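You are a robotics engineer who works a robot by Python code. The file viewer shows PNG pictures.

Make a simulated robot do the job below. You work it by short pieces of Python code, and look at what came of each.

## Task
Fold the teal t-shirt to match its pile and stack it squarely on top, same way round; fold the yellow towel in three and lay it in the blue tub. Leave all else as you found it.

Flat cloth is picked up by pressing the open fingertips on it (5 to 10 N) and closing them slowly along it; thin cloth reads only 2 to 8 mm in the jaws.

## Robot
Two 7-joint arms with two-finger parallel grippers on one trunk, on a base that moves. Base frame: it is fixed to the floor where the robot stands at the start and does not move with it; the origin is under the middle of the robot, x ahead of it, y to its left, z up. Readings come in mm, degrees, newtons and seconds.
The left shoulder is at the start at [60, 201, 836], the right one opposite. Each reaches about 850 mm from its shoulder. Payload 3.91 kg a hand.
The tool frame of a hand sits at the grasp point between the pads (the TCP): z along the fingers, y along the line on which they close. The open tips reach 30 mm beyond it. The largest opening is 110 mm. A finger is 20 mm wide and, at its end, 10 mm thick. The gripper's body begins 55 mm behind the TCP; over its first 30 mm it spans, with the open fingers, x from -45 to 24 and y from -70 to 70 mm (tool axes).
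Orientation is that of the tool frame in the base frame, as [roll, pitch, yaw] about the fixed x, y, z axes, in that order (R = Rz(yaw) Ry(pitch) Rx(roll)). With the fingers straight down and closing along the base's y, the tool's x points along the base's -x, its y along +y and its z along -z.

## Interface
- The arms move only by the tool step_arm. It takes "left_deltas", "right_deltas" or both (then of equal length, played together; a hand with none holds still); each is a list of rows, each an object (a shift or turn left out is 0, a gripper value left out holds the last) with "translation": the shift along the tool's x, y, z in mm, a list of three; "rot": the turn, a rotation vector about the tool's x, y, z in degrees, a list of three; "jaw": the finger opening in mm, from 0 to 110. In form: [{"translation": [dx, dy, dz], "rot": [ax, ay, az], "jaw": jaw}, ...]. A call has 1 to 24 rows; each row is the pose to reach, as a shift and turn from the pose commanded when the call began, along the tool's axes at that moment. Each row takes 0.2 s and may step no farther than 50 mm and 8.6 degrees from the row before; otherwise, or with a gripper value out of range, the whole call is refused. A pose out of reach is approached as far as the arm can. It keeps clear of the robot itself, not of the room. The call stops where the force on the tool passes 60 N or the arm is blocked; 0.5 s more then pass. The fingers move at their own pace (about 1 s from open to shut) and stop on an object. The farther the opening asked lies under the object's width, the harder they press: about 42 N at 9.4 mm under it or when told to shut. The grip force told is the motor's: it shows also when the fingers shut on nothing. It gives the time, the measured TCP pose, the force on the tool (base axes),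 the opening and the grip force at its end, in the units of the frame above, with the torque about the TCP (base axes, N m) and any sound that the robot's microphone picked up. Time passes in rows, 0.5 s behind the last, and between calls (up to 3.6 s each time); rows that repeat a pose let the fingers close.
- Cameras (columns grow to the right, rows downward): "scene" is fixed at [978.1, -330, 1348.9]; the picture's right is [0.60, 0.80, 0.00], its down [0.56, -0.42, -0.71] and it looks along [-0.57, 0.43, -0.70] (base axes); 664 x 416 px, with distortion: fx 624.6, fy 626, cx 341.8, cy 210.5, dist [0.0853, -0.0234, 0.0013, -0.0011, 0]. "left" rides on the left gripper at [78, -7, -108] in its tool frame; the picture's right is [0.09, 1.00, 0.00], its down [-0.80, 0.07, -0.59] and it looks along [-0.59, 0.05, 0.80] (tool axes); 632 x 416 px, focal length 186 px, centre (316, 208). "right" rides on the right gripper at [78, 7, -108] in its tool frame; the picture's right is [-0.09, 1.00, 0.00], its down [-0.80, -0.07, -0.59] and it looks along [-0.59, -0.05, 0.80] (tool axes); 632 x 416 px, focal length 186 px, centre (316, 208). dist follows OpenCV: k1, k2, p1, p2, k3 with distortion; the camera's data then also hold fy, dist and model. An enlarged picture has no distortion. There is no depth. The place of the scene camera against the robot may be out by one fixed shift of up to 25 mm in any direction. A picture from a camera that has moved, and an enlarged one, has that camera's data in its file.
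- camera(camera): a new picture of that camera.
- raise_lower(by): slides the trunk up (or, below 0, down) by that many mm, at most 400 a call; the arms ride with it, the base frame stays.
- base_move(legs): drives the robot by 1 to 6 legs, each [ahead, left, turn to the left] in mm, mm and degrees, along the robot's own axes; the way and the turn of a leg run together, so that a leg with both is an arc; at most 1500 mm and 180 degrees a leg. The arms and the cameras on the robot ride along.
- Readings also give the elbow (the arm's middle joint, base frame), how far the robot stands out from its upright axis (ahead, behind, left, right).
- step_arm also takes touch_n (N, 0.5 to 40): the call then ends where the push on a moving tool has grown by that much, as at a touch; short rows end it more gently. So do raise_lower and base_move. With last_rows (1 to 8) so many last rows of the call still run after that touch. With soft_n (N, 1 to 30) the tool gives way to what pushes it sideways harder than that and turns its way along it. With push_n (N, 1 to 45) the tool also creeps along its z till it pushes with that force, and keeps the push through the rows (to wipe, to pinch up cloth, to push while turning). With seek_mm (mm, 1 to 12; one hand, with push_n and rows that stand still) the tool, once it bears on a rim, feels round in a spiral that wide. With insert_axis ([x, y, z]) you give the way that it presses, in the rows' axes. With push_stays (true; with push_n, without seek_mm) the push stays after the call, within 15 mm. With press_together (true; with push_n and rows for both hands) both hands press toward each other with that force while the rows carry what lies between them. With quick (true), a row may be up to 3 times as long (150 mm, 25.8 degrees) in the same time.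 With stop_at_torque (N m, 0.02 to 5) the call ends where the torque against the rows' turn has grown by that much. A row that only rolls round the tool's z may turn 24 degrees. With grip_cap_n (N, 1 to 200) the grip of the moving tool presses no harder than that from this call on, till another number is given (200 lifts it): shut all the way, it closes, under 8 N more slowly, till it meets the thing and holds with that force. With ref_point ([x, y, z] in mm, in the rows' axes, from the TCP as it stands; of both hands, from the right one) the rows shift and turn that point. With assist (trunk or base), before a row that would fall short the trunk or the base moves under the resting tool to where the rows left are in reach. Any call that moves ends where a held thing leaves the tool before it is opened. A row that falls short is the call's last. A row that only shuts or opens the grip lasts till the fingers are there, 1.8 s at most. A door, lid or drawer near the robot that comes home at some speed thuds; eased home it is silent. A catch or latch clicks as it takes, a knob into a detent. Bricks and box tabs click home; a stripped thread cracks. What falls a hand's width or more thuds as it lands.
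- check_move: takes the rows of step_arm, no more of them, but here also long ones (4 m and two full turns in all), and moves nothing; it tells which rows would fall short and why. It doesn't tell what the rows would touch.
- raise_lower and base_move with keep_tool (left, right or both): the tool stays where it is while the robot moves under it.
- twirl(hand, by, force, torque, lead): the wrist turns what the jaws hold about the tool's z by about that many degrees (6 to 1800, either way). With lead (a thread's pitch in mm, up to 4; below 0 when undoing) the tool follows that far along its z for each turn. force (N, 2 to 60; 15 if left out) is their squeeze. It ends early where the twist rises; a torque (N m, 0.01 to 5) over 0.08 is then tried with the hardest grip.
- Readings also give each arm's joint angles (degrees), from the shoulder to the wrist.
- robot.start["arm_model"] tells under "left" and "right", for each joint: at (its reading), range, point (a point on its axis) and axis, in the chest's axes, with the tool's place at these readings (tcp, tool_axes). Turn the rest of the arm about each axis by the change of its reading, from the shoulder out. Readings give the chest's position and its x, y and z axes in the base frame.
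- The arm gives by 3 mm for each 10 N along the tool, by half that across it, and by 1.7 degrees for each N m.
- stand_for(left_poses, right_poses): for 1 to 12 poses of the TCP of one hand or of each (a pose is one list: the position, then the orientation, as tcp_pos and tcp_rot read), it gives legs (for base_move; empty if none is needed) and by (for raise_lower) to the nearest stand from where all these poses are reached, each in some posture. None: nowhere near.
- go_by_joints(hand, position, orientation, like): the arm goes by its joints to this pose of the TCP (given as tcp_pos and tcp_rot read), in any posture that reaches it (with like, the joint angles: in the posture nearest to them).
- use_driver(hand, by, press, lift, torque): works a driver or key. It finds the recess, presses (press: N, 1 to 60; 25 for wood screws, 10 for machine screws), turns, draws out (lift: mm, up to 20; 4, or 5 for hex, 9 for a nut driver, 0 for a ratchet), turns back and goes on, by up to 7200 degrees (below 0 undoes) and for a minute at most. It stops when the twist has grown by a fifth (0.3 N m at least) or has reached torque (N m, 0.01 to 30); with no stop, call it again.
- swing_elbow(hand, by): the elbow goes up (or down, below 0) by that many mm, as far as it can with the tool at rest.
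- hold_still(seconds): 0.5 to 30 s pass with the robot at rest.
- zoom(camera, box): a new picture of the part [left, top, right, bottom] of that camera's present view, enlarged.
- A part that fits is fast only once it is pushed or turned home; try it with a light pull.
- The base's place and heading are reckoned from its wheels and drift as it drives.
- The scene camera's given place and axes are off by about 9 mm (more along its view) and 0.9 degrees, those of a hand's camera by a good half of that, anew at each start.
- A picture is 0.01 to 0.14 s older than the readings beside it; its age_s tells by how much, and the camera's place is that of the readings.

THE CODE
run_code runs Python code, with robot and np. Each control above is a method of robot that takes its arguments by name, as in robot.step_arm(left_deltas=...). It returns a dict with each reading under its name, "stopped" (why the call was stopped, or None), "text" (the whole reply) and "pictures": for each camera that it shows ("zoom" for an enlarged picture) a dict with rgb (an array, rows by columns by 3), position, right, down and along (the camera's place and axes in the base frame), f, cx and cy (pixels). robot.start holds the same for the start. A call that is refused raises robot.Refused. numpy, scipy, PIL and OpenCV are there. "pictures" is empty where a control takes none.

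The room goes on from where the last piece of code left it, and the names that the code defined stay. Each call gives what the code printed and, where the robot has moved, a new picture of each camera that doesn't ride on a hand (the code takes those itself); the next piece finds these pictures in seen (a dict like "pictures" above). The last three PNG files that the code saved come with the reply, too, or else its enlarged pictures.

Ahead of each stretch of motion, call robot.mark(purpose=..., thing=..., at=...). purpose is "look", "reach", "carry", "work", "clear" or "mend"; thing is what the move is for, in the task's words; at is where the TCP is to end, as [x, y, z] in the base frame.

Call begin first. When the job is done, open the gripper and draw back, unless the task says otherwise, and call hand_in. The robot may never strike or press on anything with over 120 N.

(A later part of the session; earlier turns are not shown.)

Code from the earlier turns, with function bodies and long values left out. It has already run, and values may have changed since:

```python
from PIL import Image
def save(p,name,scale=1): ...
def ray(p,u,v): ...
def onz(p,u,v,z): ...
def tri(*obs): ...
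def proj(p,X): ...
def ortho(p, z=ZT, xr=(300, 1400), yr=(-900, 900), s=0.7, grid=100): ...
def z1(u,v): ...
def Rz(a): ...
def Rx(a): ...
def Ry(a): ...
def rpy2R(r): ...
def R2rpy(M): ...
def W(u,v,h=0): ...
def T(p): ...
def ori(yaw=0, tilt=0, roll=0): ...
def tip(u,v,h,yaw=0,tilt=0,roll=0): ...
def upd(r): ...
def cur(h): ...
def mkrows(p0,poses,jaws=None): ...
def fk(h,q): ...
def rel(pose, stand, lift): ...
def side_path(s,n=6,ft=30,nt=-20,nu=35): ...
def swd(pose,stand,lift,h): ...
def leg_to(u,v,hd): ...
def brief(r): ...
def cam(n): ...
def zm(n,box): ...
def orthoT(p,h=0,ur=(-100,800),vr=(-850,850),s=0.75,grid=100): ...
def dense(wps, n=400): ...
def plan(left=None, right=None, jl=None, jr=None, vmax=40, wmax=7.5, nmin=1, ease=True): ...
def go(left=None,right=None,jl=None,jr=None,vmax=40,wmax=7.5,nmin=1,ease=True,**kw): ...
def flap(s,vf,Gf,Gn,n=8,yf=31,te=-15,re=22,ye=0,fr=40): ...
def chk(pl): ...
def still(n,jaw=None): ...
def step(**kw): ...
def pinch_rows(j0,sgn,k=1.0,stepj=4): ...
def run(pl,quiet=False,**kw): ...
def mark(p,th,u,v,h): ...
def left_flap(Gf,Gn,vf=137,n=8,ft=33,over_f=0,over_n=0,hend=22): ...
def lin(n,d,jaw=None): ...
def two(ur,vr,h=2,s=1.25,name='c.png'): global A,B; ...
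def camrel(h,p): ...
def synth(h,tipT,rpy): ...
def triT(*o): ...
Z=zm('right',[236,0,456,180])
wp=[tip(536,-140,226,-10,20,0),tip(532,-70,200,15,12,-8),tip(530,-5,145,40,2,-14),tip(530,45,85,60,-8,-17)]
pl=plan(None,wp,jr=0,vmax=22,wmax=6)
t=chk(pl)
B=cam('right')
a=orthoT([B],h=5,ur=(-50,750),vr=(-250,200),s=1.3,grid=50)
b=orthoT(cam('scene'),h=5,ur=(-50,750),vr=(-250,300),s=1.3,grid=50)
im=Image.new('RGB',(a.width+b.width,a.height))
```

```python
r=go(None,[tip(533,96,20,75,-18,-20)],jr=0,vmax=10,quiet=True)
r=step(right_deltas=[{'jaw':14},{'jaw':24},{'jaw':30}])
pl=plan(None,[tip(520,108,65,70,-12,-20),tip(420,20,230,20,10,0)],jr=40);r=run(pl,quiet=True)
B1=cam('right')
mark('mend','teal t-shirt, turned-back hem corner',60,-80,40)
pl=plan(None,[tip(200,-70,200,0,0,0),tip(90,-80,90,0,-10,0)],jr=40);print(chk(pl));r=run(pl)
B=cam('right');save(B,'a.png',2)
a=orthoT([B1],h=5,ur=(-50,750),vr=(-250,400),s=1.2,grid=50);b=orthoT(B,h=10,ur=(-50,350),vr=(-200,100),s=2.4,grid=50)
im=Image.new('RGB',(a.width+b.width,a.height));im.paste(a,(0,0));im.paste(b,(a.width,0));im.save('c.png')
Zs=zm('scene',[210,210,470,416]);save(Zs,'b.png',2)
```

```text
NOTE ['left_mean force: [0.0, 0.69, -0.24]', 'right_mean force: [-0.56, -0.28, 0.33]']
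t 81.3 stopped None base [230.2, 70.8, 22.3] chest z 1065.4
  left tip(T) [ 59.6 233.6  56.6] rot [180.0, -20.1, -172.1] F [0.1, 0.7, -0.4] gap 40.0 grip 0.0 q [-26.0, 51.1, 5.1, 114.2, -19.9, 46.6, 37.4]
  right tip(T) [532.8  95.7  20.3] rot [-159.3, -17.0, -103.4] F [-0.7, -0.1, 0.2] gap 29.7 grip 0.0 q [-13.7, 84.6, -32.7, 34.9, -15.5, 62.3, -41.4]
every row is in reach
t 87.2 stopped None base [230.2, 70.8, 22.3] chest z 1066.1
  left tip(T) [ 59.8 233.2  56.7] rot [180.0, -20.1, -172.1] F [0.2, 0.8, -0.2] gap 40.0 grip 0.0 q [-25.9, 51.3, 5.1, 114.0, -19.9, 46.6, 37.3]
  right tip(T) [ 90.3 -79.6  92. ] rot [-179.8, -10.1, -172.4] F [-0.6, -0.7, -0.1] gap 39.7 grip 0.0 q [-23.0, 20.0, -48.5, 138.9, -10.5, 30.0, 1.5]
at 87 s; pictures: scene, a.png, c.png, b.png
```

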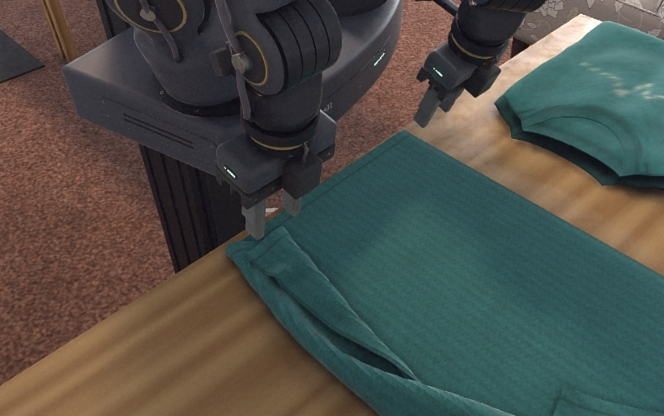

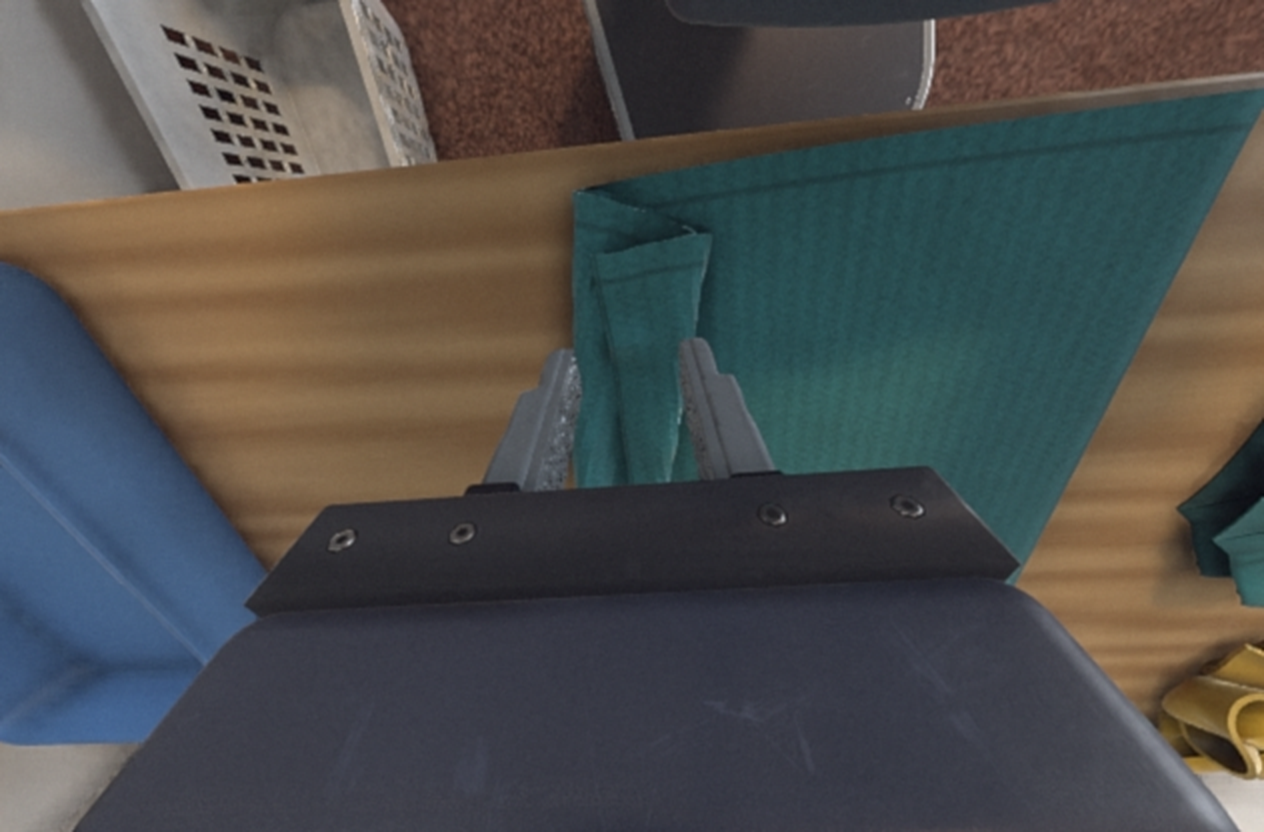

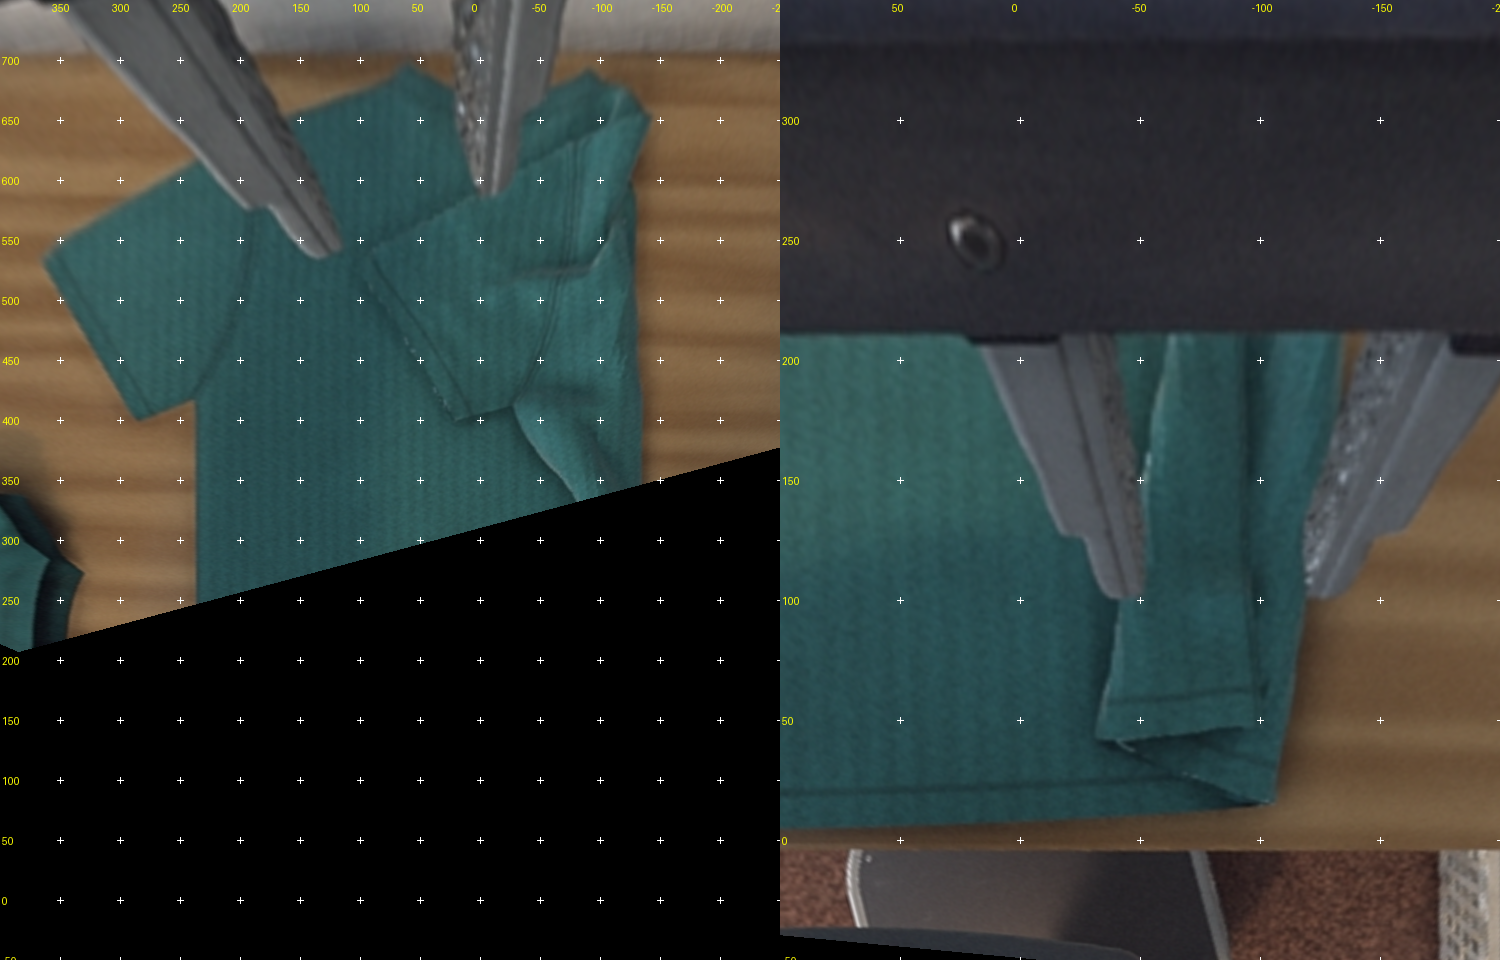

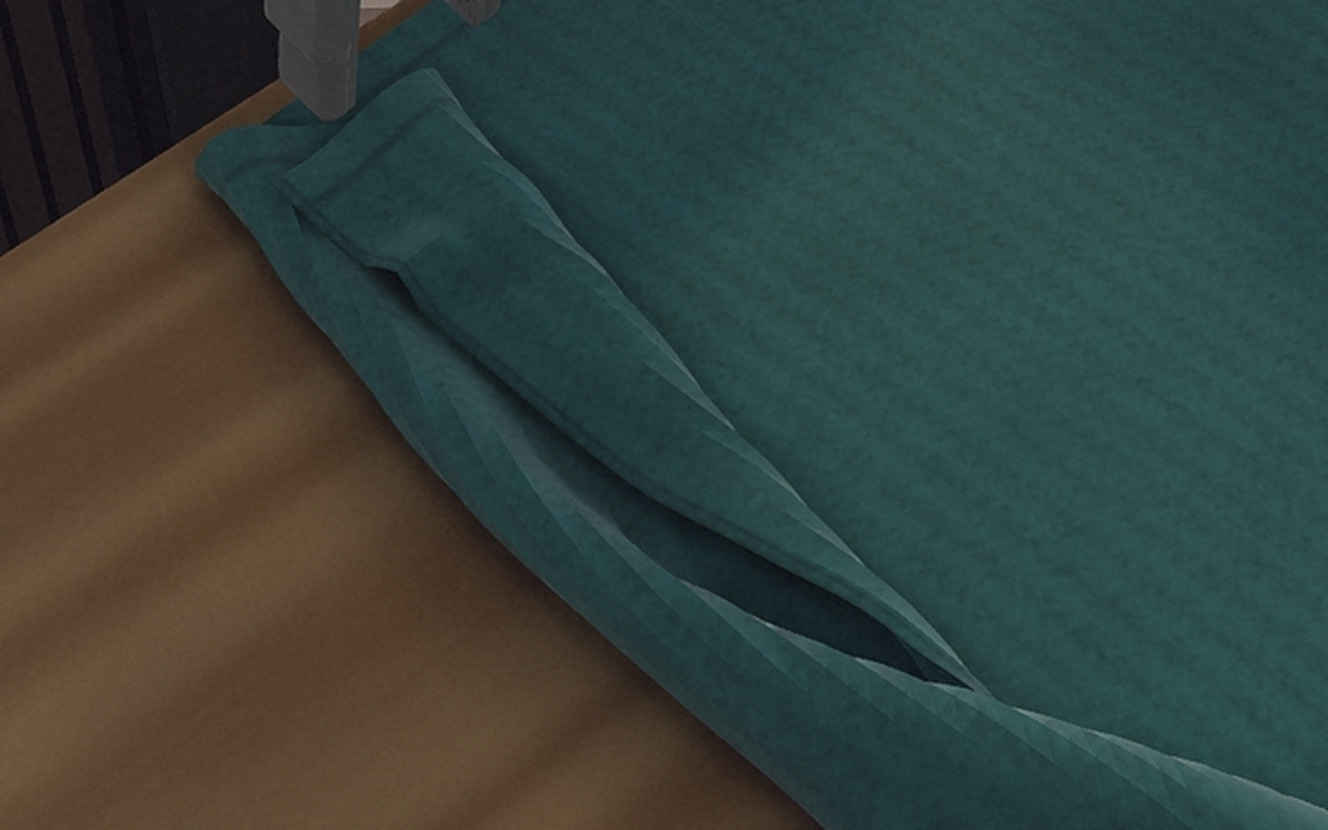

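```python
B2=B
r=go(None,[tip(225,-100,45,0,0,0)],jr=0)
B=cam('right');Z=zm('right',[216,20,436,200]);save(Z,'a.png',2)
orthoT([B,Z],h=10,ur=(100,400),vr=(-200,50),s=3.3,grid=25).save('c.png')
Zs=zm('scene',[260,290,460,416]);save(Zs,'b.png',2)
```

```text
t 88.8 stopped None base [230.2, 70.8, 22.3] chest z 1066.1
  left tip(T) [ 59.6 233.1  56.7] rot [180.0, -20.1, -172.1] F [-0.1, 0.7, -0.2] gap 40.0 grip 0.1 q [-26.0, 51.3, 5.1, 114.0, -19.9, 46.6, 37.3]
  right tip(T) [ 224.4 -100.1   44.2] rot [180.0, -0.1, -172.4] F [-0.4, -0.3, 0.2] gap 0.0 grip 32.9 q [-3.0, 34.0, -33.6, 120.2, -0.5, 21.9, -9.5]
at 89 s; pictures: scene, a.png, c.png, b.png
```

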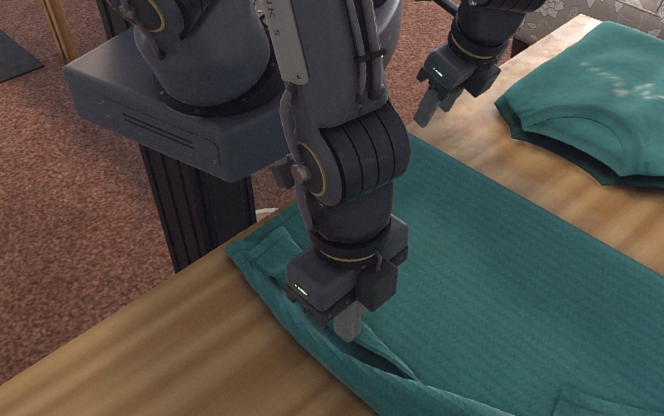

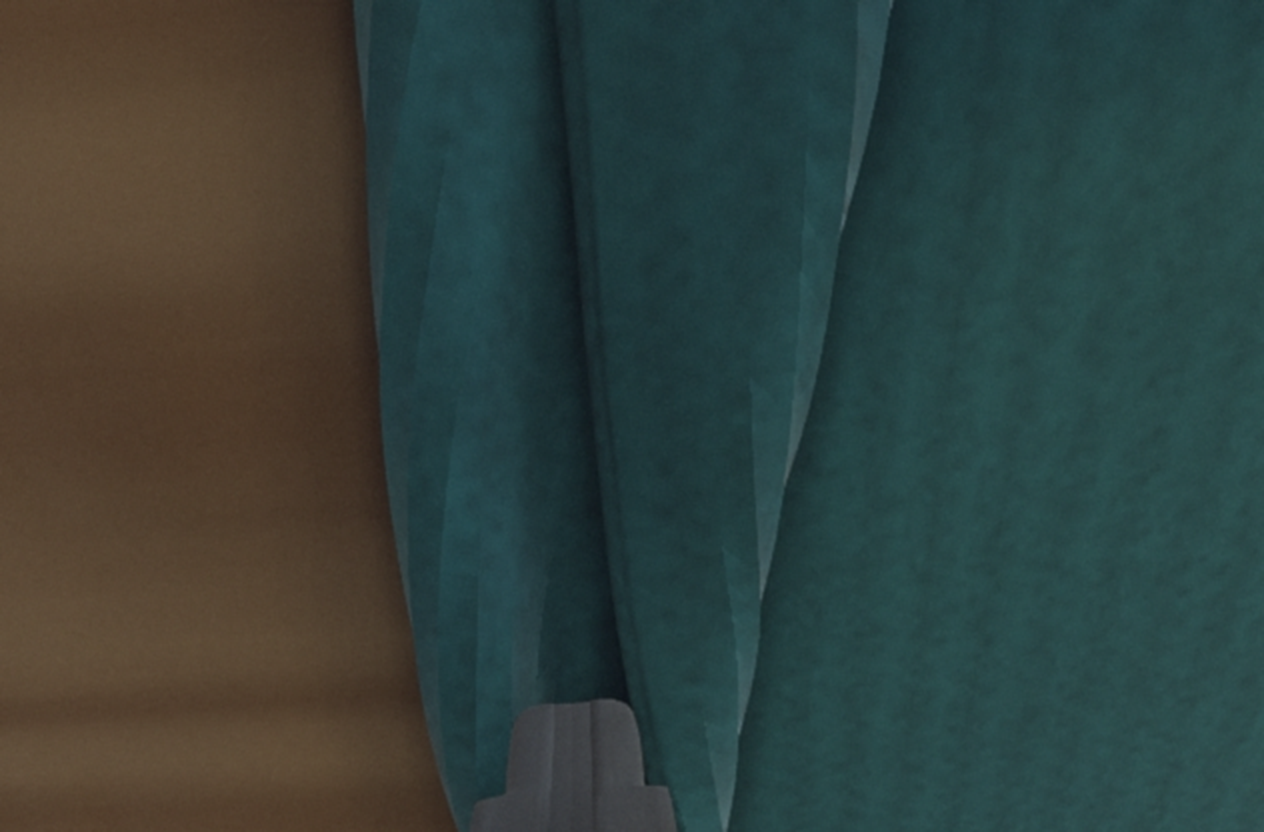

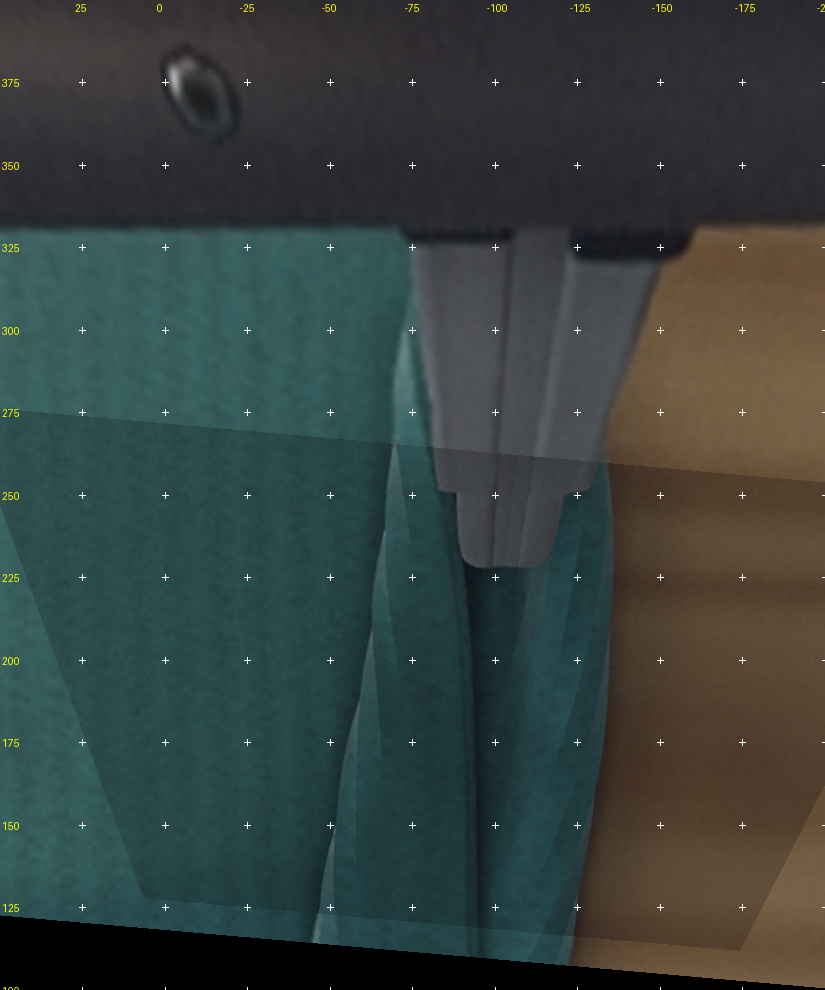

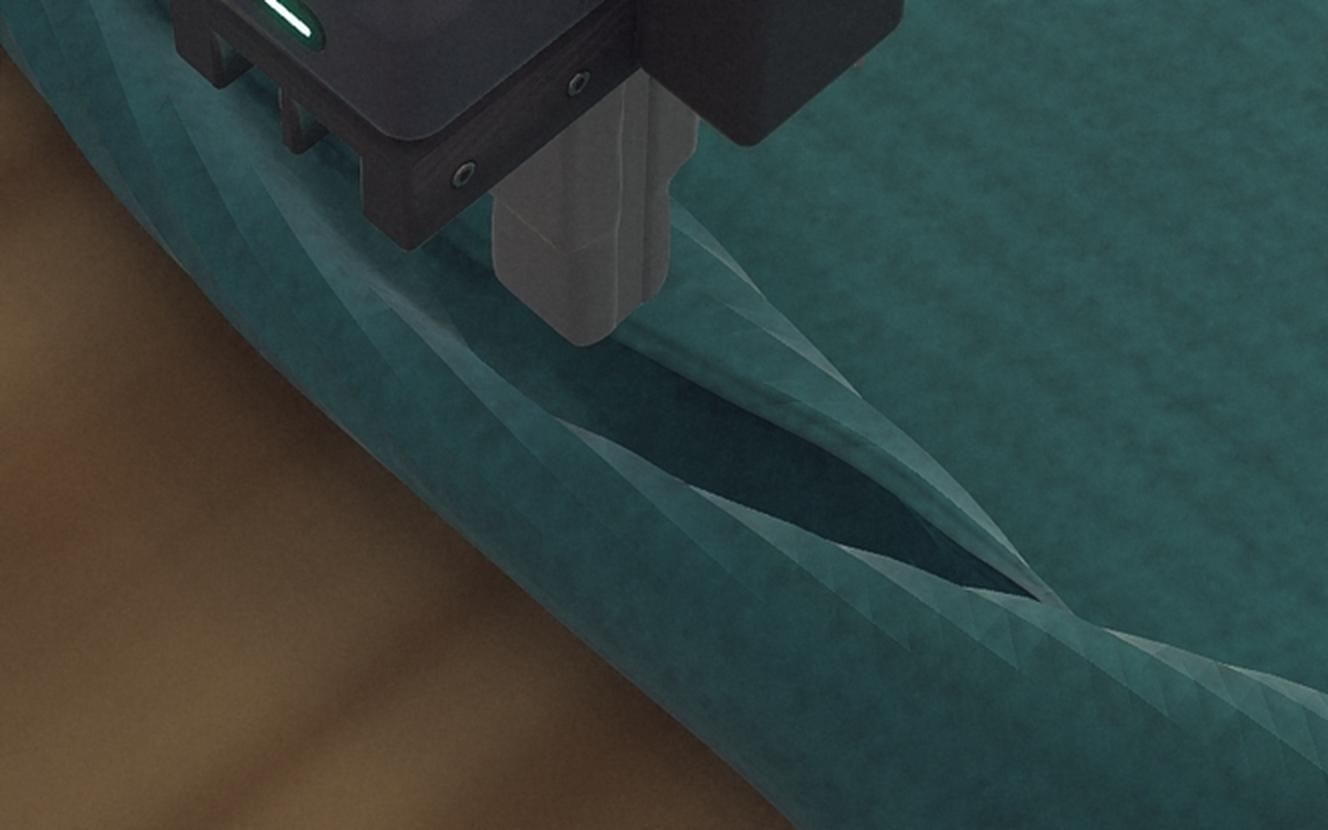

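```python
wp=[tip(215,-105,5),tip(205,-75,5),tip(160,-45,6,0,-6),tip(110,-22,7,0,-14),tip(60,0,8,0,-22)]
pl=plan(None,wp,jr=0,vmax=14);t=chk(pl);print(len(pl['right'][0]),t)
if t.startswith('every'):
    r=run(pl)
    B=cam('right');save(B,'a.png',2)
    Zs=zm('scene',[210,190,500,416]);save(Zs,'b.png',2)
```

```text
18 every row is in reach
t 92.8 stopped None base [230.2, 70.8, 22.3] chest z 1066.1
  left tip(T) [ 59.7 233.4  56.7] rot [180.0, -20.1, -172.1] F [0.1, 0.7, -0.1] gap 40.0 grip 0.0 q [-26.0, 51.3, 5.1, 114.0, -19.9, 46.6, 37.3]
  right tip(T) [59.9 -0.2  8.4] rot [179.8, -21.8, -172.2] F [-0.4, -0.3, 0.1] gap 0.0 grip 32.8 q [-14.7, 47.5, -27.5, 133.7, 10.0, 22.3, 0.0]
at 93 s; pictures: scene, a.png, b.png
```

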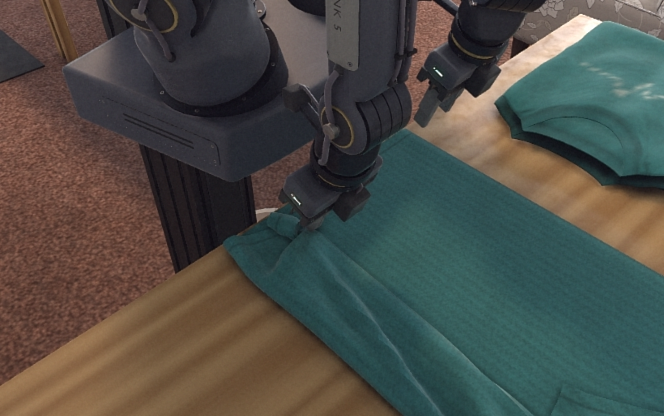

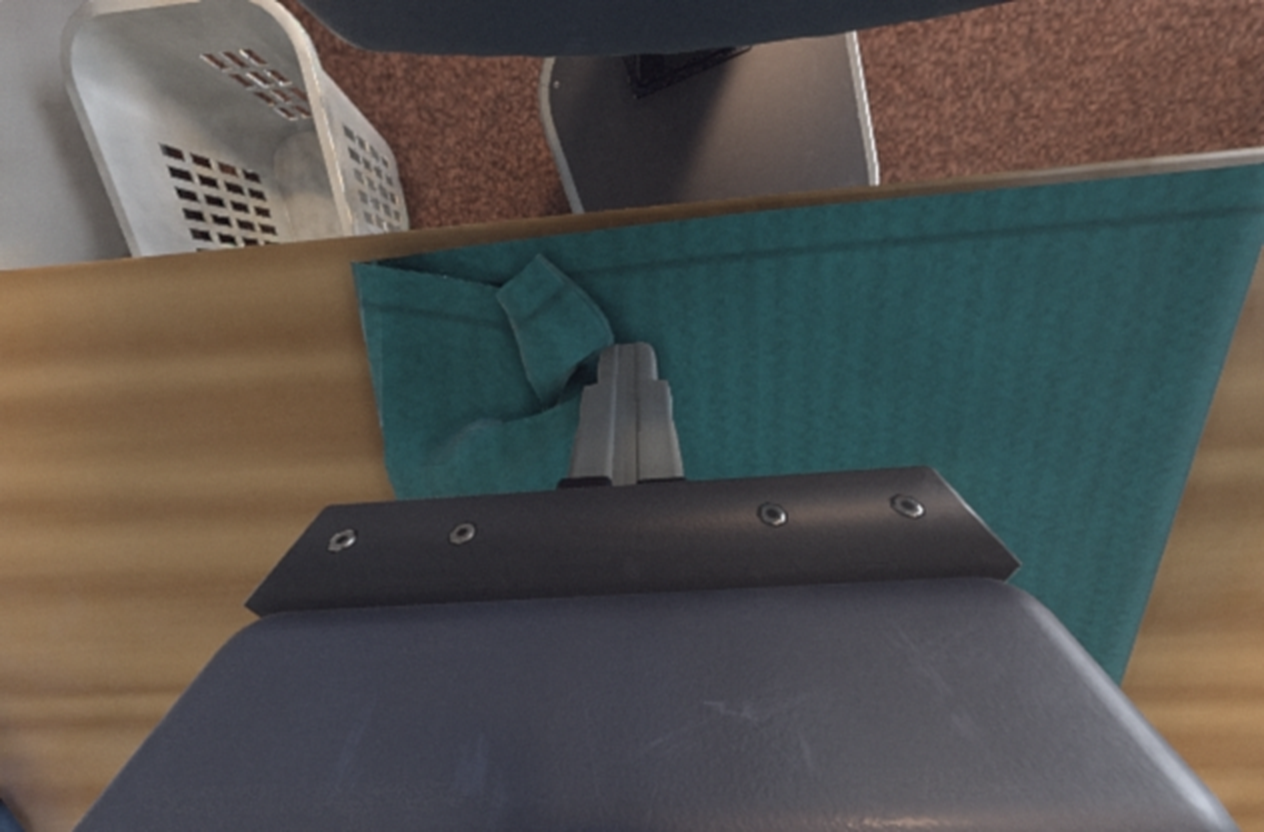

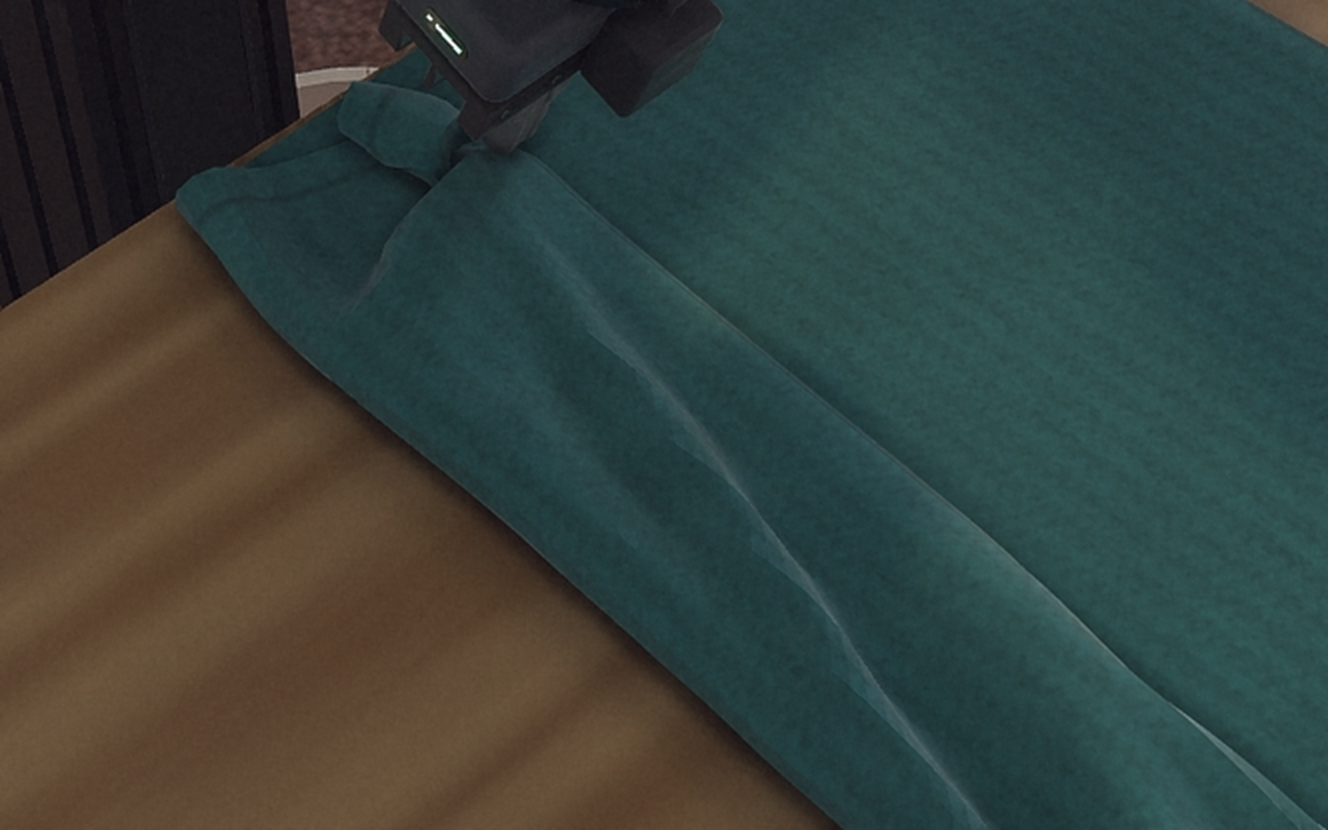

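```python
wp=[tip(66,-15,32,0,-22),tip(68,-66,34,0,-22),tip(62,-76,9,0,-24),tip(42,-42,9,0,-27),tip(25,-5,9,0,-30),tip(18,25,9,0,-32)]
pl=plan(None,wp,jr=0,vmax=16);t=chk(pl);print(len(pl['right'][0]),t)
if t.startswith('every'):
    r=run(pl,quiet=True)
    mark('reach','teal t-shirt, left sleeve and hem',520,350,30)
    pl=plan(None,[tip(60,25,60,0,-25),tip(250,60,220,10,5)],jr=36);r=run(pl)
    B=cam('right');save(B,'a.png',2)
    a=orthoT([B],h=4,ur=(-50,750),vr=(-250,400),s=1.2,grid=50);b=orthoT(cam('scene'),h=4,ur=(-50,750),vr=(-250,300),s=1.2,grid=50)
    im=Image.new('RGB',(a.width+b.width,a.height));im.paste(a,(0,0));im.paste(b,(a.width,0));im.save('c.png')
```

```text
15 every row is in reach
t 99.4 stopped None base [230.2, 70.8, 22.3] chest z 1066.0
  left tip(T) [ 59.6 233.4  56.6] rot [180.0, -20.1, -172.1] F [-0.1, 0.7, 0.0] gap 40.0 grip 0.0 q [-25.9, 51.3, 5.1, 114.0, -19.9, 46.6, 37.3]
  right tip(T) [249.4  59.1 220.8] rot [-179.9, 4.9, -162.4] F [-0.4, -0.1, -0.4] gap 35.9 grip 0.1 q [-45.5, 20.5, -41.7, 110.4, -9.5, 51.4, 15.5]
at 99 s; pictures: scene, a.png, c.png
```

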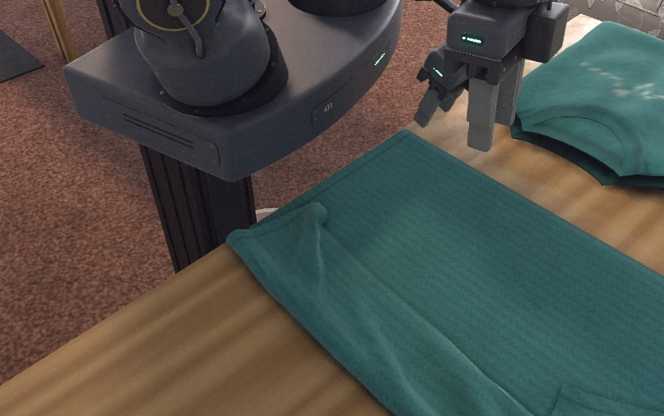

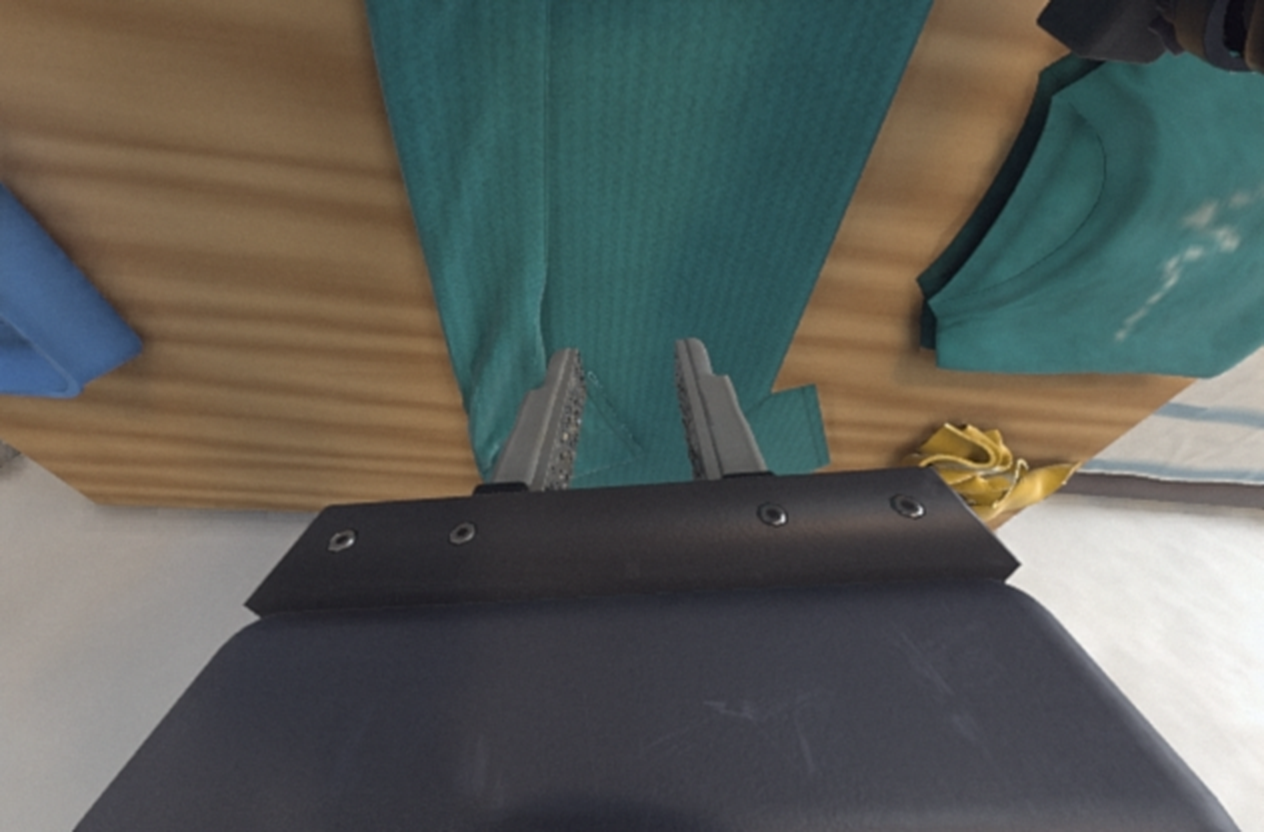

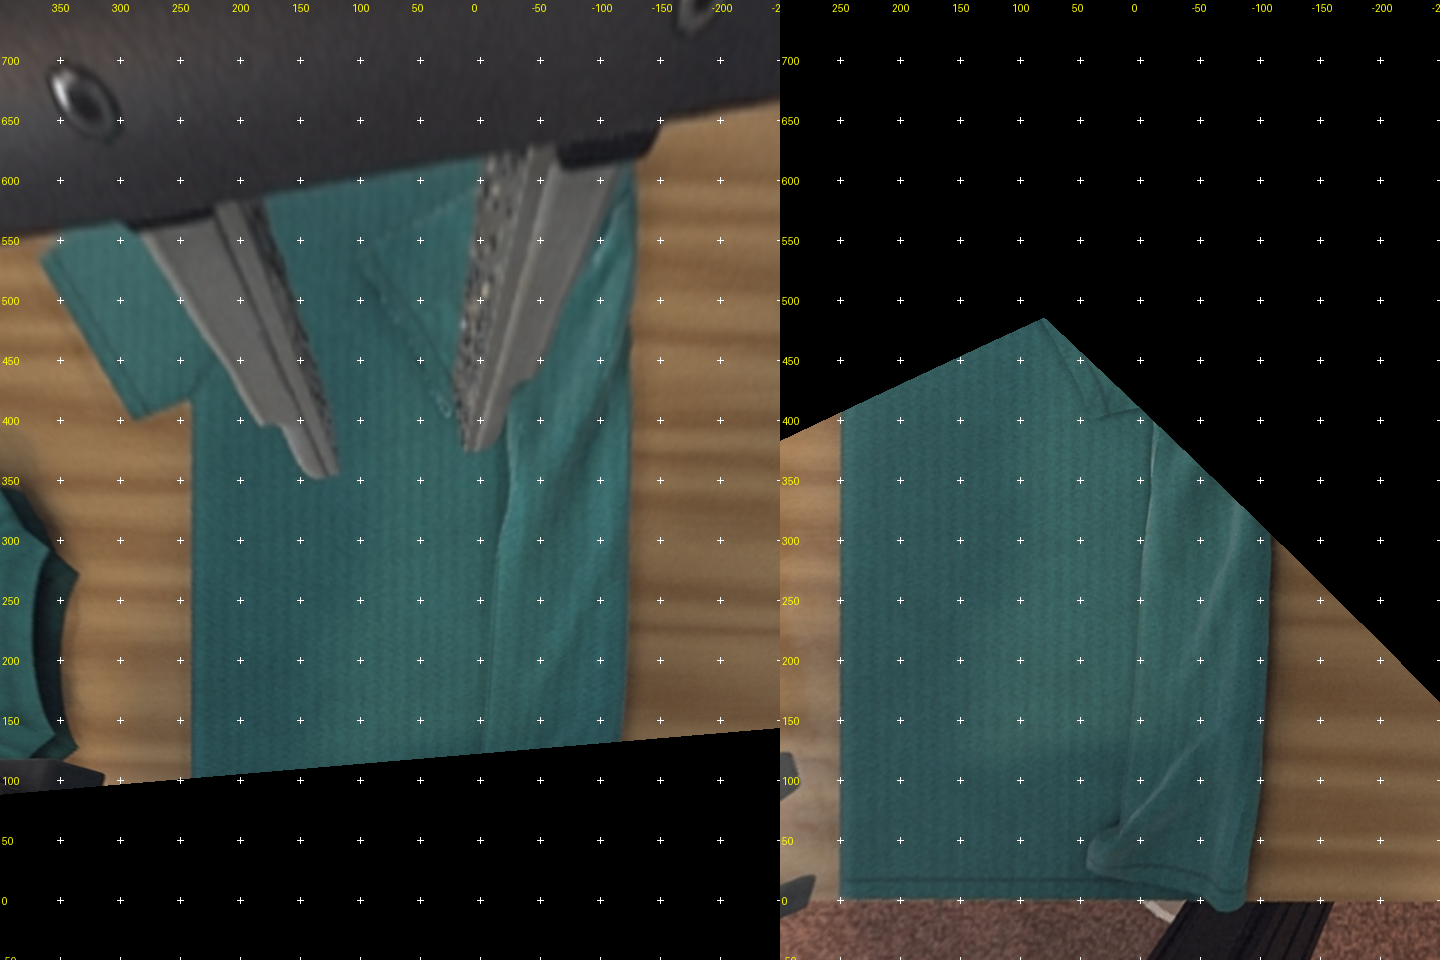

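```python
pl=plan([tip(45,218,36,0,-20),tip(40,214,22,0,-20)],[tip(430,270,110,25,25),tip(530,336,25,31,34)],jl=32,jr=32);t=chk(pl);print(t)
r=run(pl)
A=cam('left');B=cam('right')
a=orthoT(A,h=0,ur=(-30,130),vr=(130,290),s=4,grid=20);b=orthoT(B,h=0,ur=(460,620),vr=(260,420),s=4,grid=20)
im=Image.new('RGB',(a.width+b.width,a.height));im.paste(a,(0,0));im.paste(b,(a.width,0));im.save('c.png');save(B,'a.png',2)
```

```text
every row is in reach
t 102.8 stopped None base [230.2, 70.8, 22.3] chest z 1066.0
  left tip(T) [ 40.1 214.2  21.9] rot [-179.6, -19.9, -172.7] F [0.0, 0.7, 0.0] gap 32.1 grip 0.0 q [-28.9, 57.3, 4.1, 115.8, -20.8, 38.8, 40.7]
  right tip(T) [530.6 337.   26.5] rot [179.9, 34.2, -141.5] F [-0.3, -0.3, 0.1] gap 32.1 grip 0.2 q [-20.0, 83.3, -18.4, 43.3, -2.0, 25.4, 1.6]
at 103 s; pictures: scene, c.png, a.png
```

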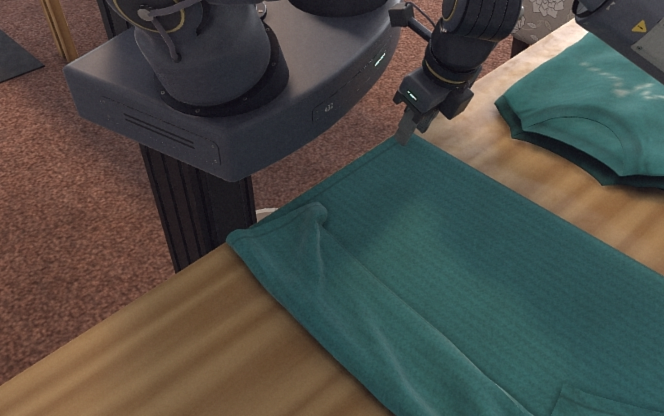

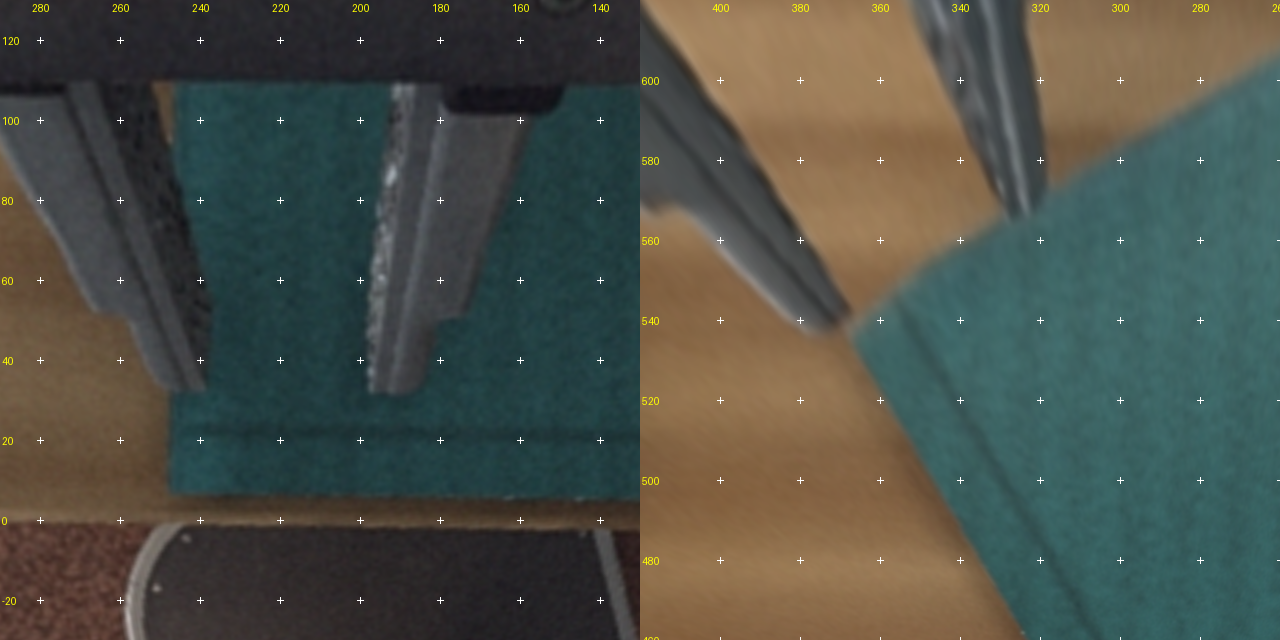

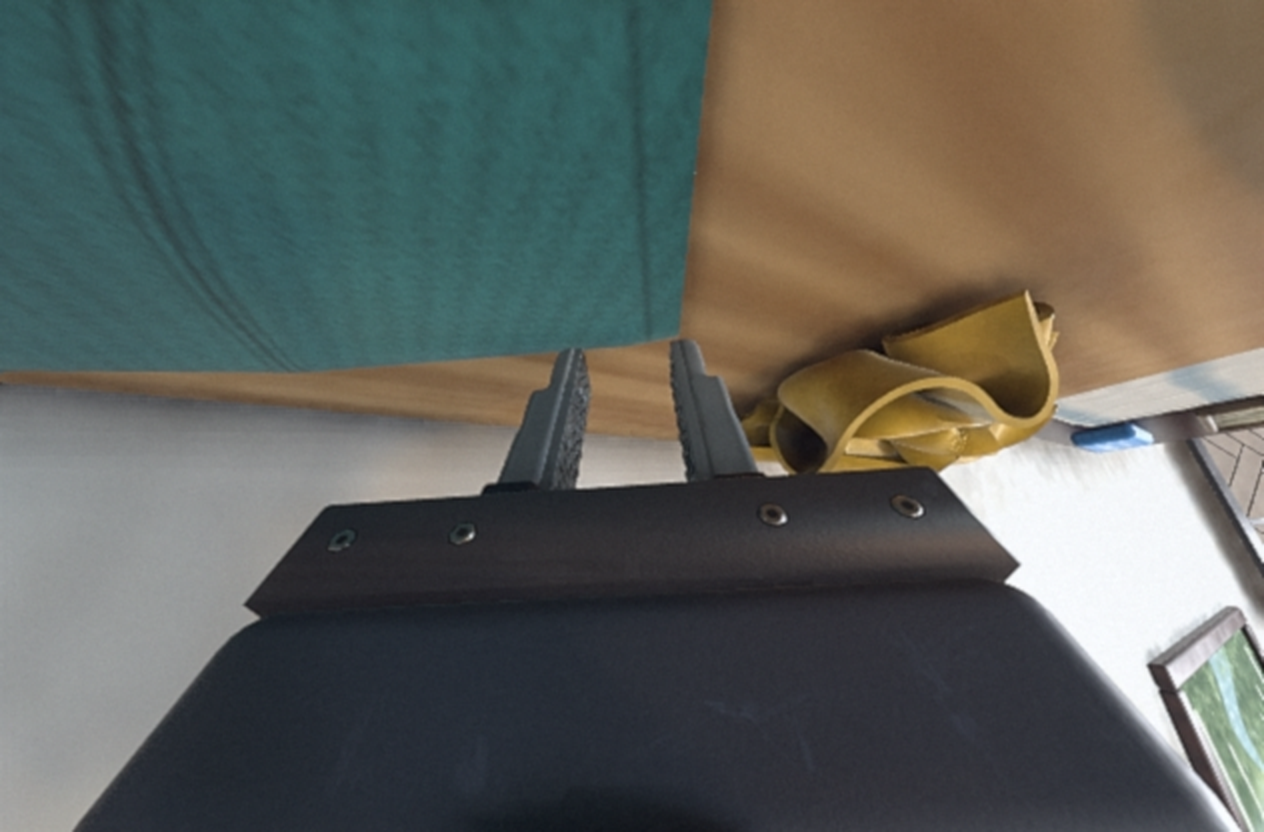

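```python
r=go([tip(35,217,7,0,-20)],[tip(538,340,8.5,31,34)],nmin=2,quiet=True)
mark('work','teal t-shirt, left side fold',550,-50,50)
r=step(left_deltas=still(5),right_deltas=still(5),push_n=7)
r=step(left_deltas=pinch_rows(32,-1),right_deltas=pinch_rows(32,-1),push_n=7)
save(zm('left',[216,100,416,260]),'a.png',1.5);save(zm('right',[216,100,416,260]),'b.png',1.5)
```

```text
NOTE ['left_mean force: [0.72, 1.0, 3.04]', 'right_mean force: [-0.56, -0.64, 1.42]']
t 104.8 stopped None base [230.2, 70.8, 22.3] chest z 1066.2
  left tip(T) [ 33.1 216.9   2.4] rot [179.8, -19.8, -172.0] F [0.6, 1.0, 7.7] gap 32.1 grip 0.0 q [-29.5, 60.3, 2.4, 116.4, -21.7, 35.1, 41.9]
  right tip(T) [542.5 342.3   3.6] rot [179.9, 34.3, -141.5] F [-1.2, -0.9, 3.3] gap 32.1 grip 0.2 q [-17.8, 89.1, -18.1, 34.5, -2.0, 28.0, 1.3]
NOTE ['left_mean force: [0.37, 2.39, 6.48]', 'right_mean force: [-2.16, 0.46, 6.79]']
t 107.2 stopped None base [230.2, 70.8, 22.3] chest z 1066.1
  left tip(T) [ 32.9 203.3   2.4] rot [180.0, -19.9, -172.0] F [0.7, 2.1, 7.2] gap 4.3 grip 12.9 q [-30.8, 61.2, 3.3, 115.3, -20.7, 35.5, 42.8]
  right tip(T) [551.9 332.4   3.4] rot [179.5, 34.5, -141.6] F [-2.6, -0.1, 7.9] gap 4.6 grip 6.4 q [-15.9, 89.3, -16.9, 32.8, -1.8, 28.6, -0.8]
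at 107 s; pictures: scene, a.png, b.png
```

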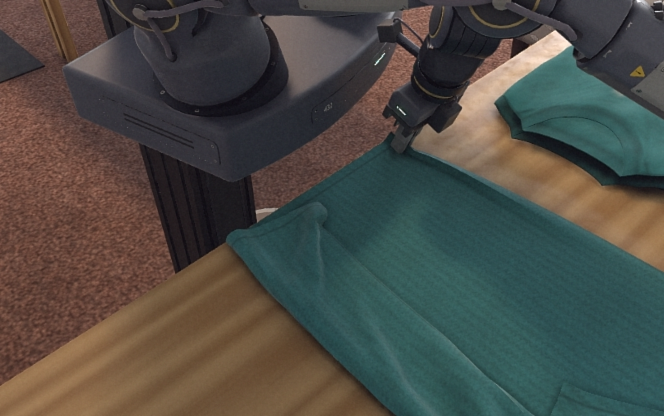

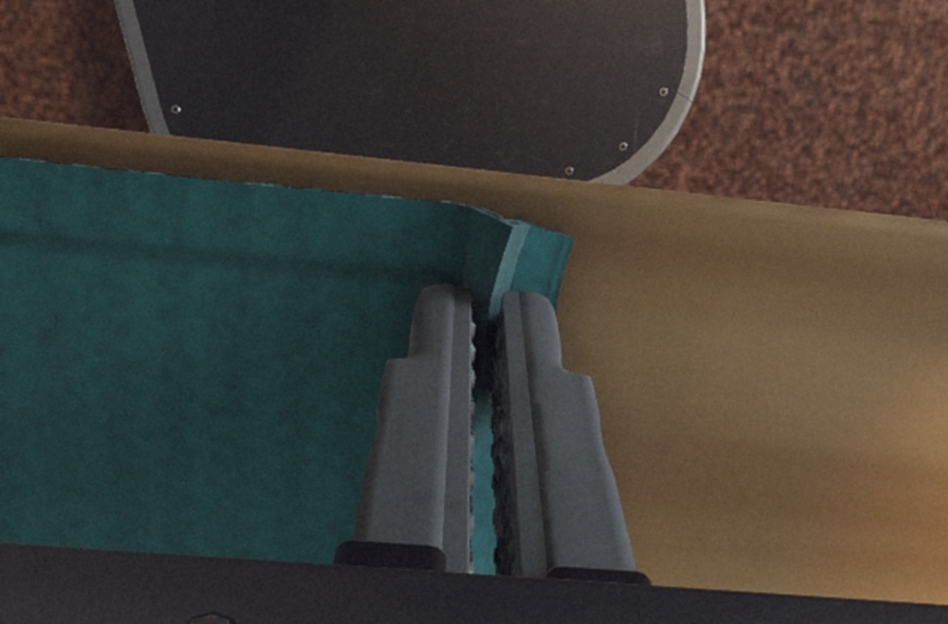

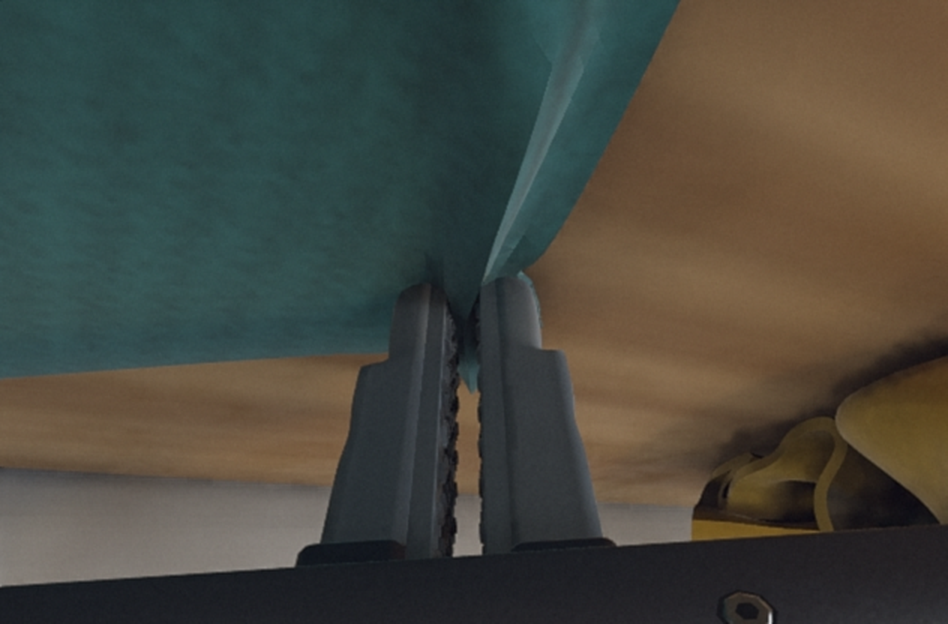

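```python
far=[];near=[]
for t in np.linspace(0,1,9)[1:]:
    a=np.pi*t
    far.append(tip(551-4*t,138+193*np.cos(a)+10*t,0.85*193*np.sin(a)+30*t,yaw=31-51*t,tilt=34-20*t,roll=33*t))
    near.append(tip(32-3*t,137+66*np.cos(a)+2*t,0.85*66*np.sin(a)+14*t,yaw=0,tilt=-20-5*t,roll=10*t))
pl=plan(near,far,jl=0,jr=0,vmax=25,wmax=5);t=chk(pl);print(len(pl['left'][0]),t)
if t.startswith('every'):
    r=run(pl)
    two((-50,750),(-200,300),h=6,s=1.3);save(A,'a.png',2);save(B,'b.png',2)
```

```text
24 every row is in reach
t 113.2 stopped None base [230.2, 70.8, 22.3] chest z 1066.0
  left tip(T) [28.7 72.5 11.4] rot [168.5, -24.6, -167.6] F [0.1, 0.6, 1.2] gap 4.3 grip 13.7 q [-48.6, 74.3, 8.0, 91.1, -11.4, 57.4, 55.4]
  right tip(T) [546.4 -45.   28.9] rot [147.0, 11.7, 160.1] F [-0.1, -0.2, -0.1] gap 4.3 grip 5.3 q [25.1, 60.3, -1.0, 61.3, 23.4, 33.2, -9.0]
at 114 s; pictures: scene, c.png, a.png, b.png
```

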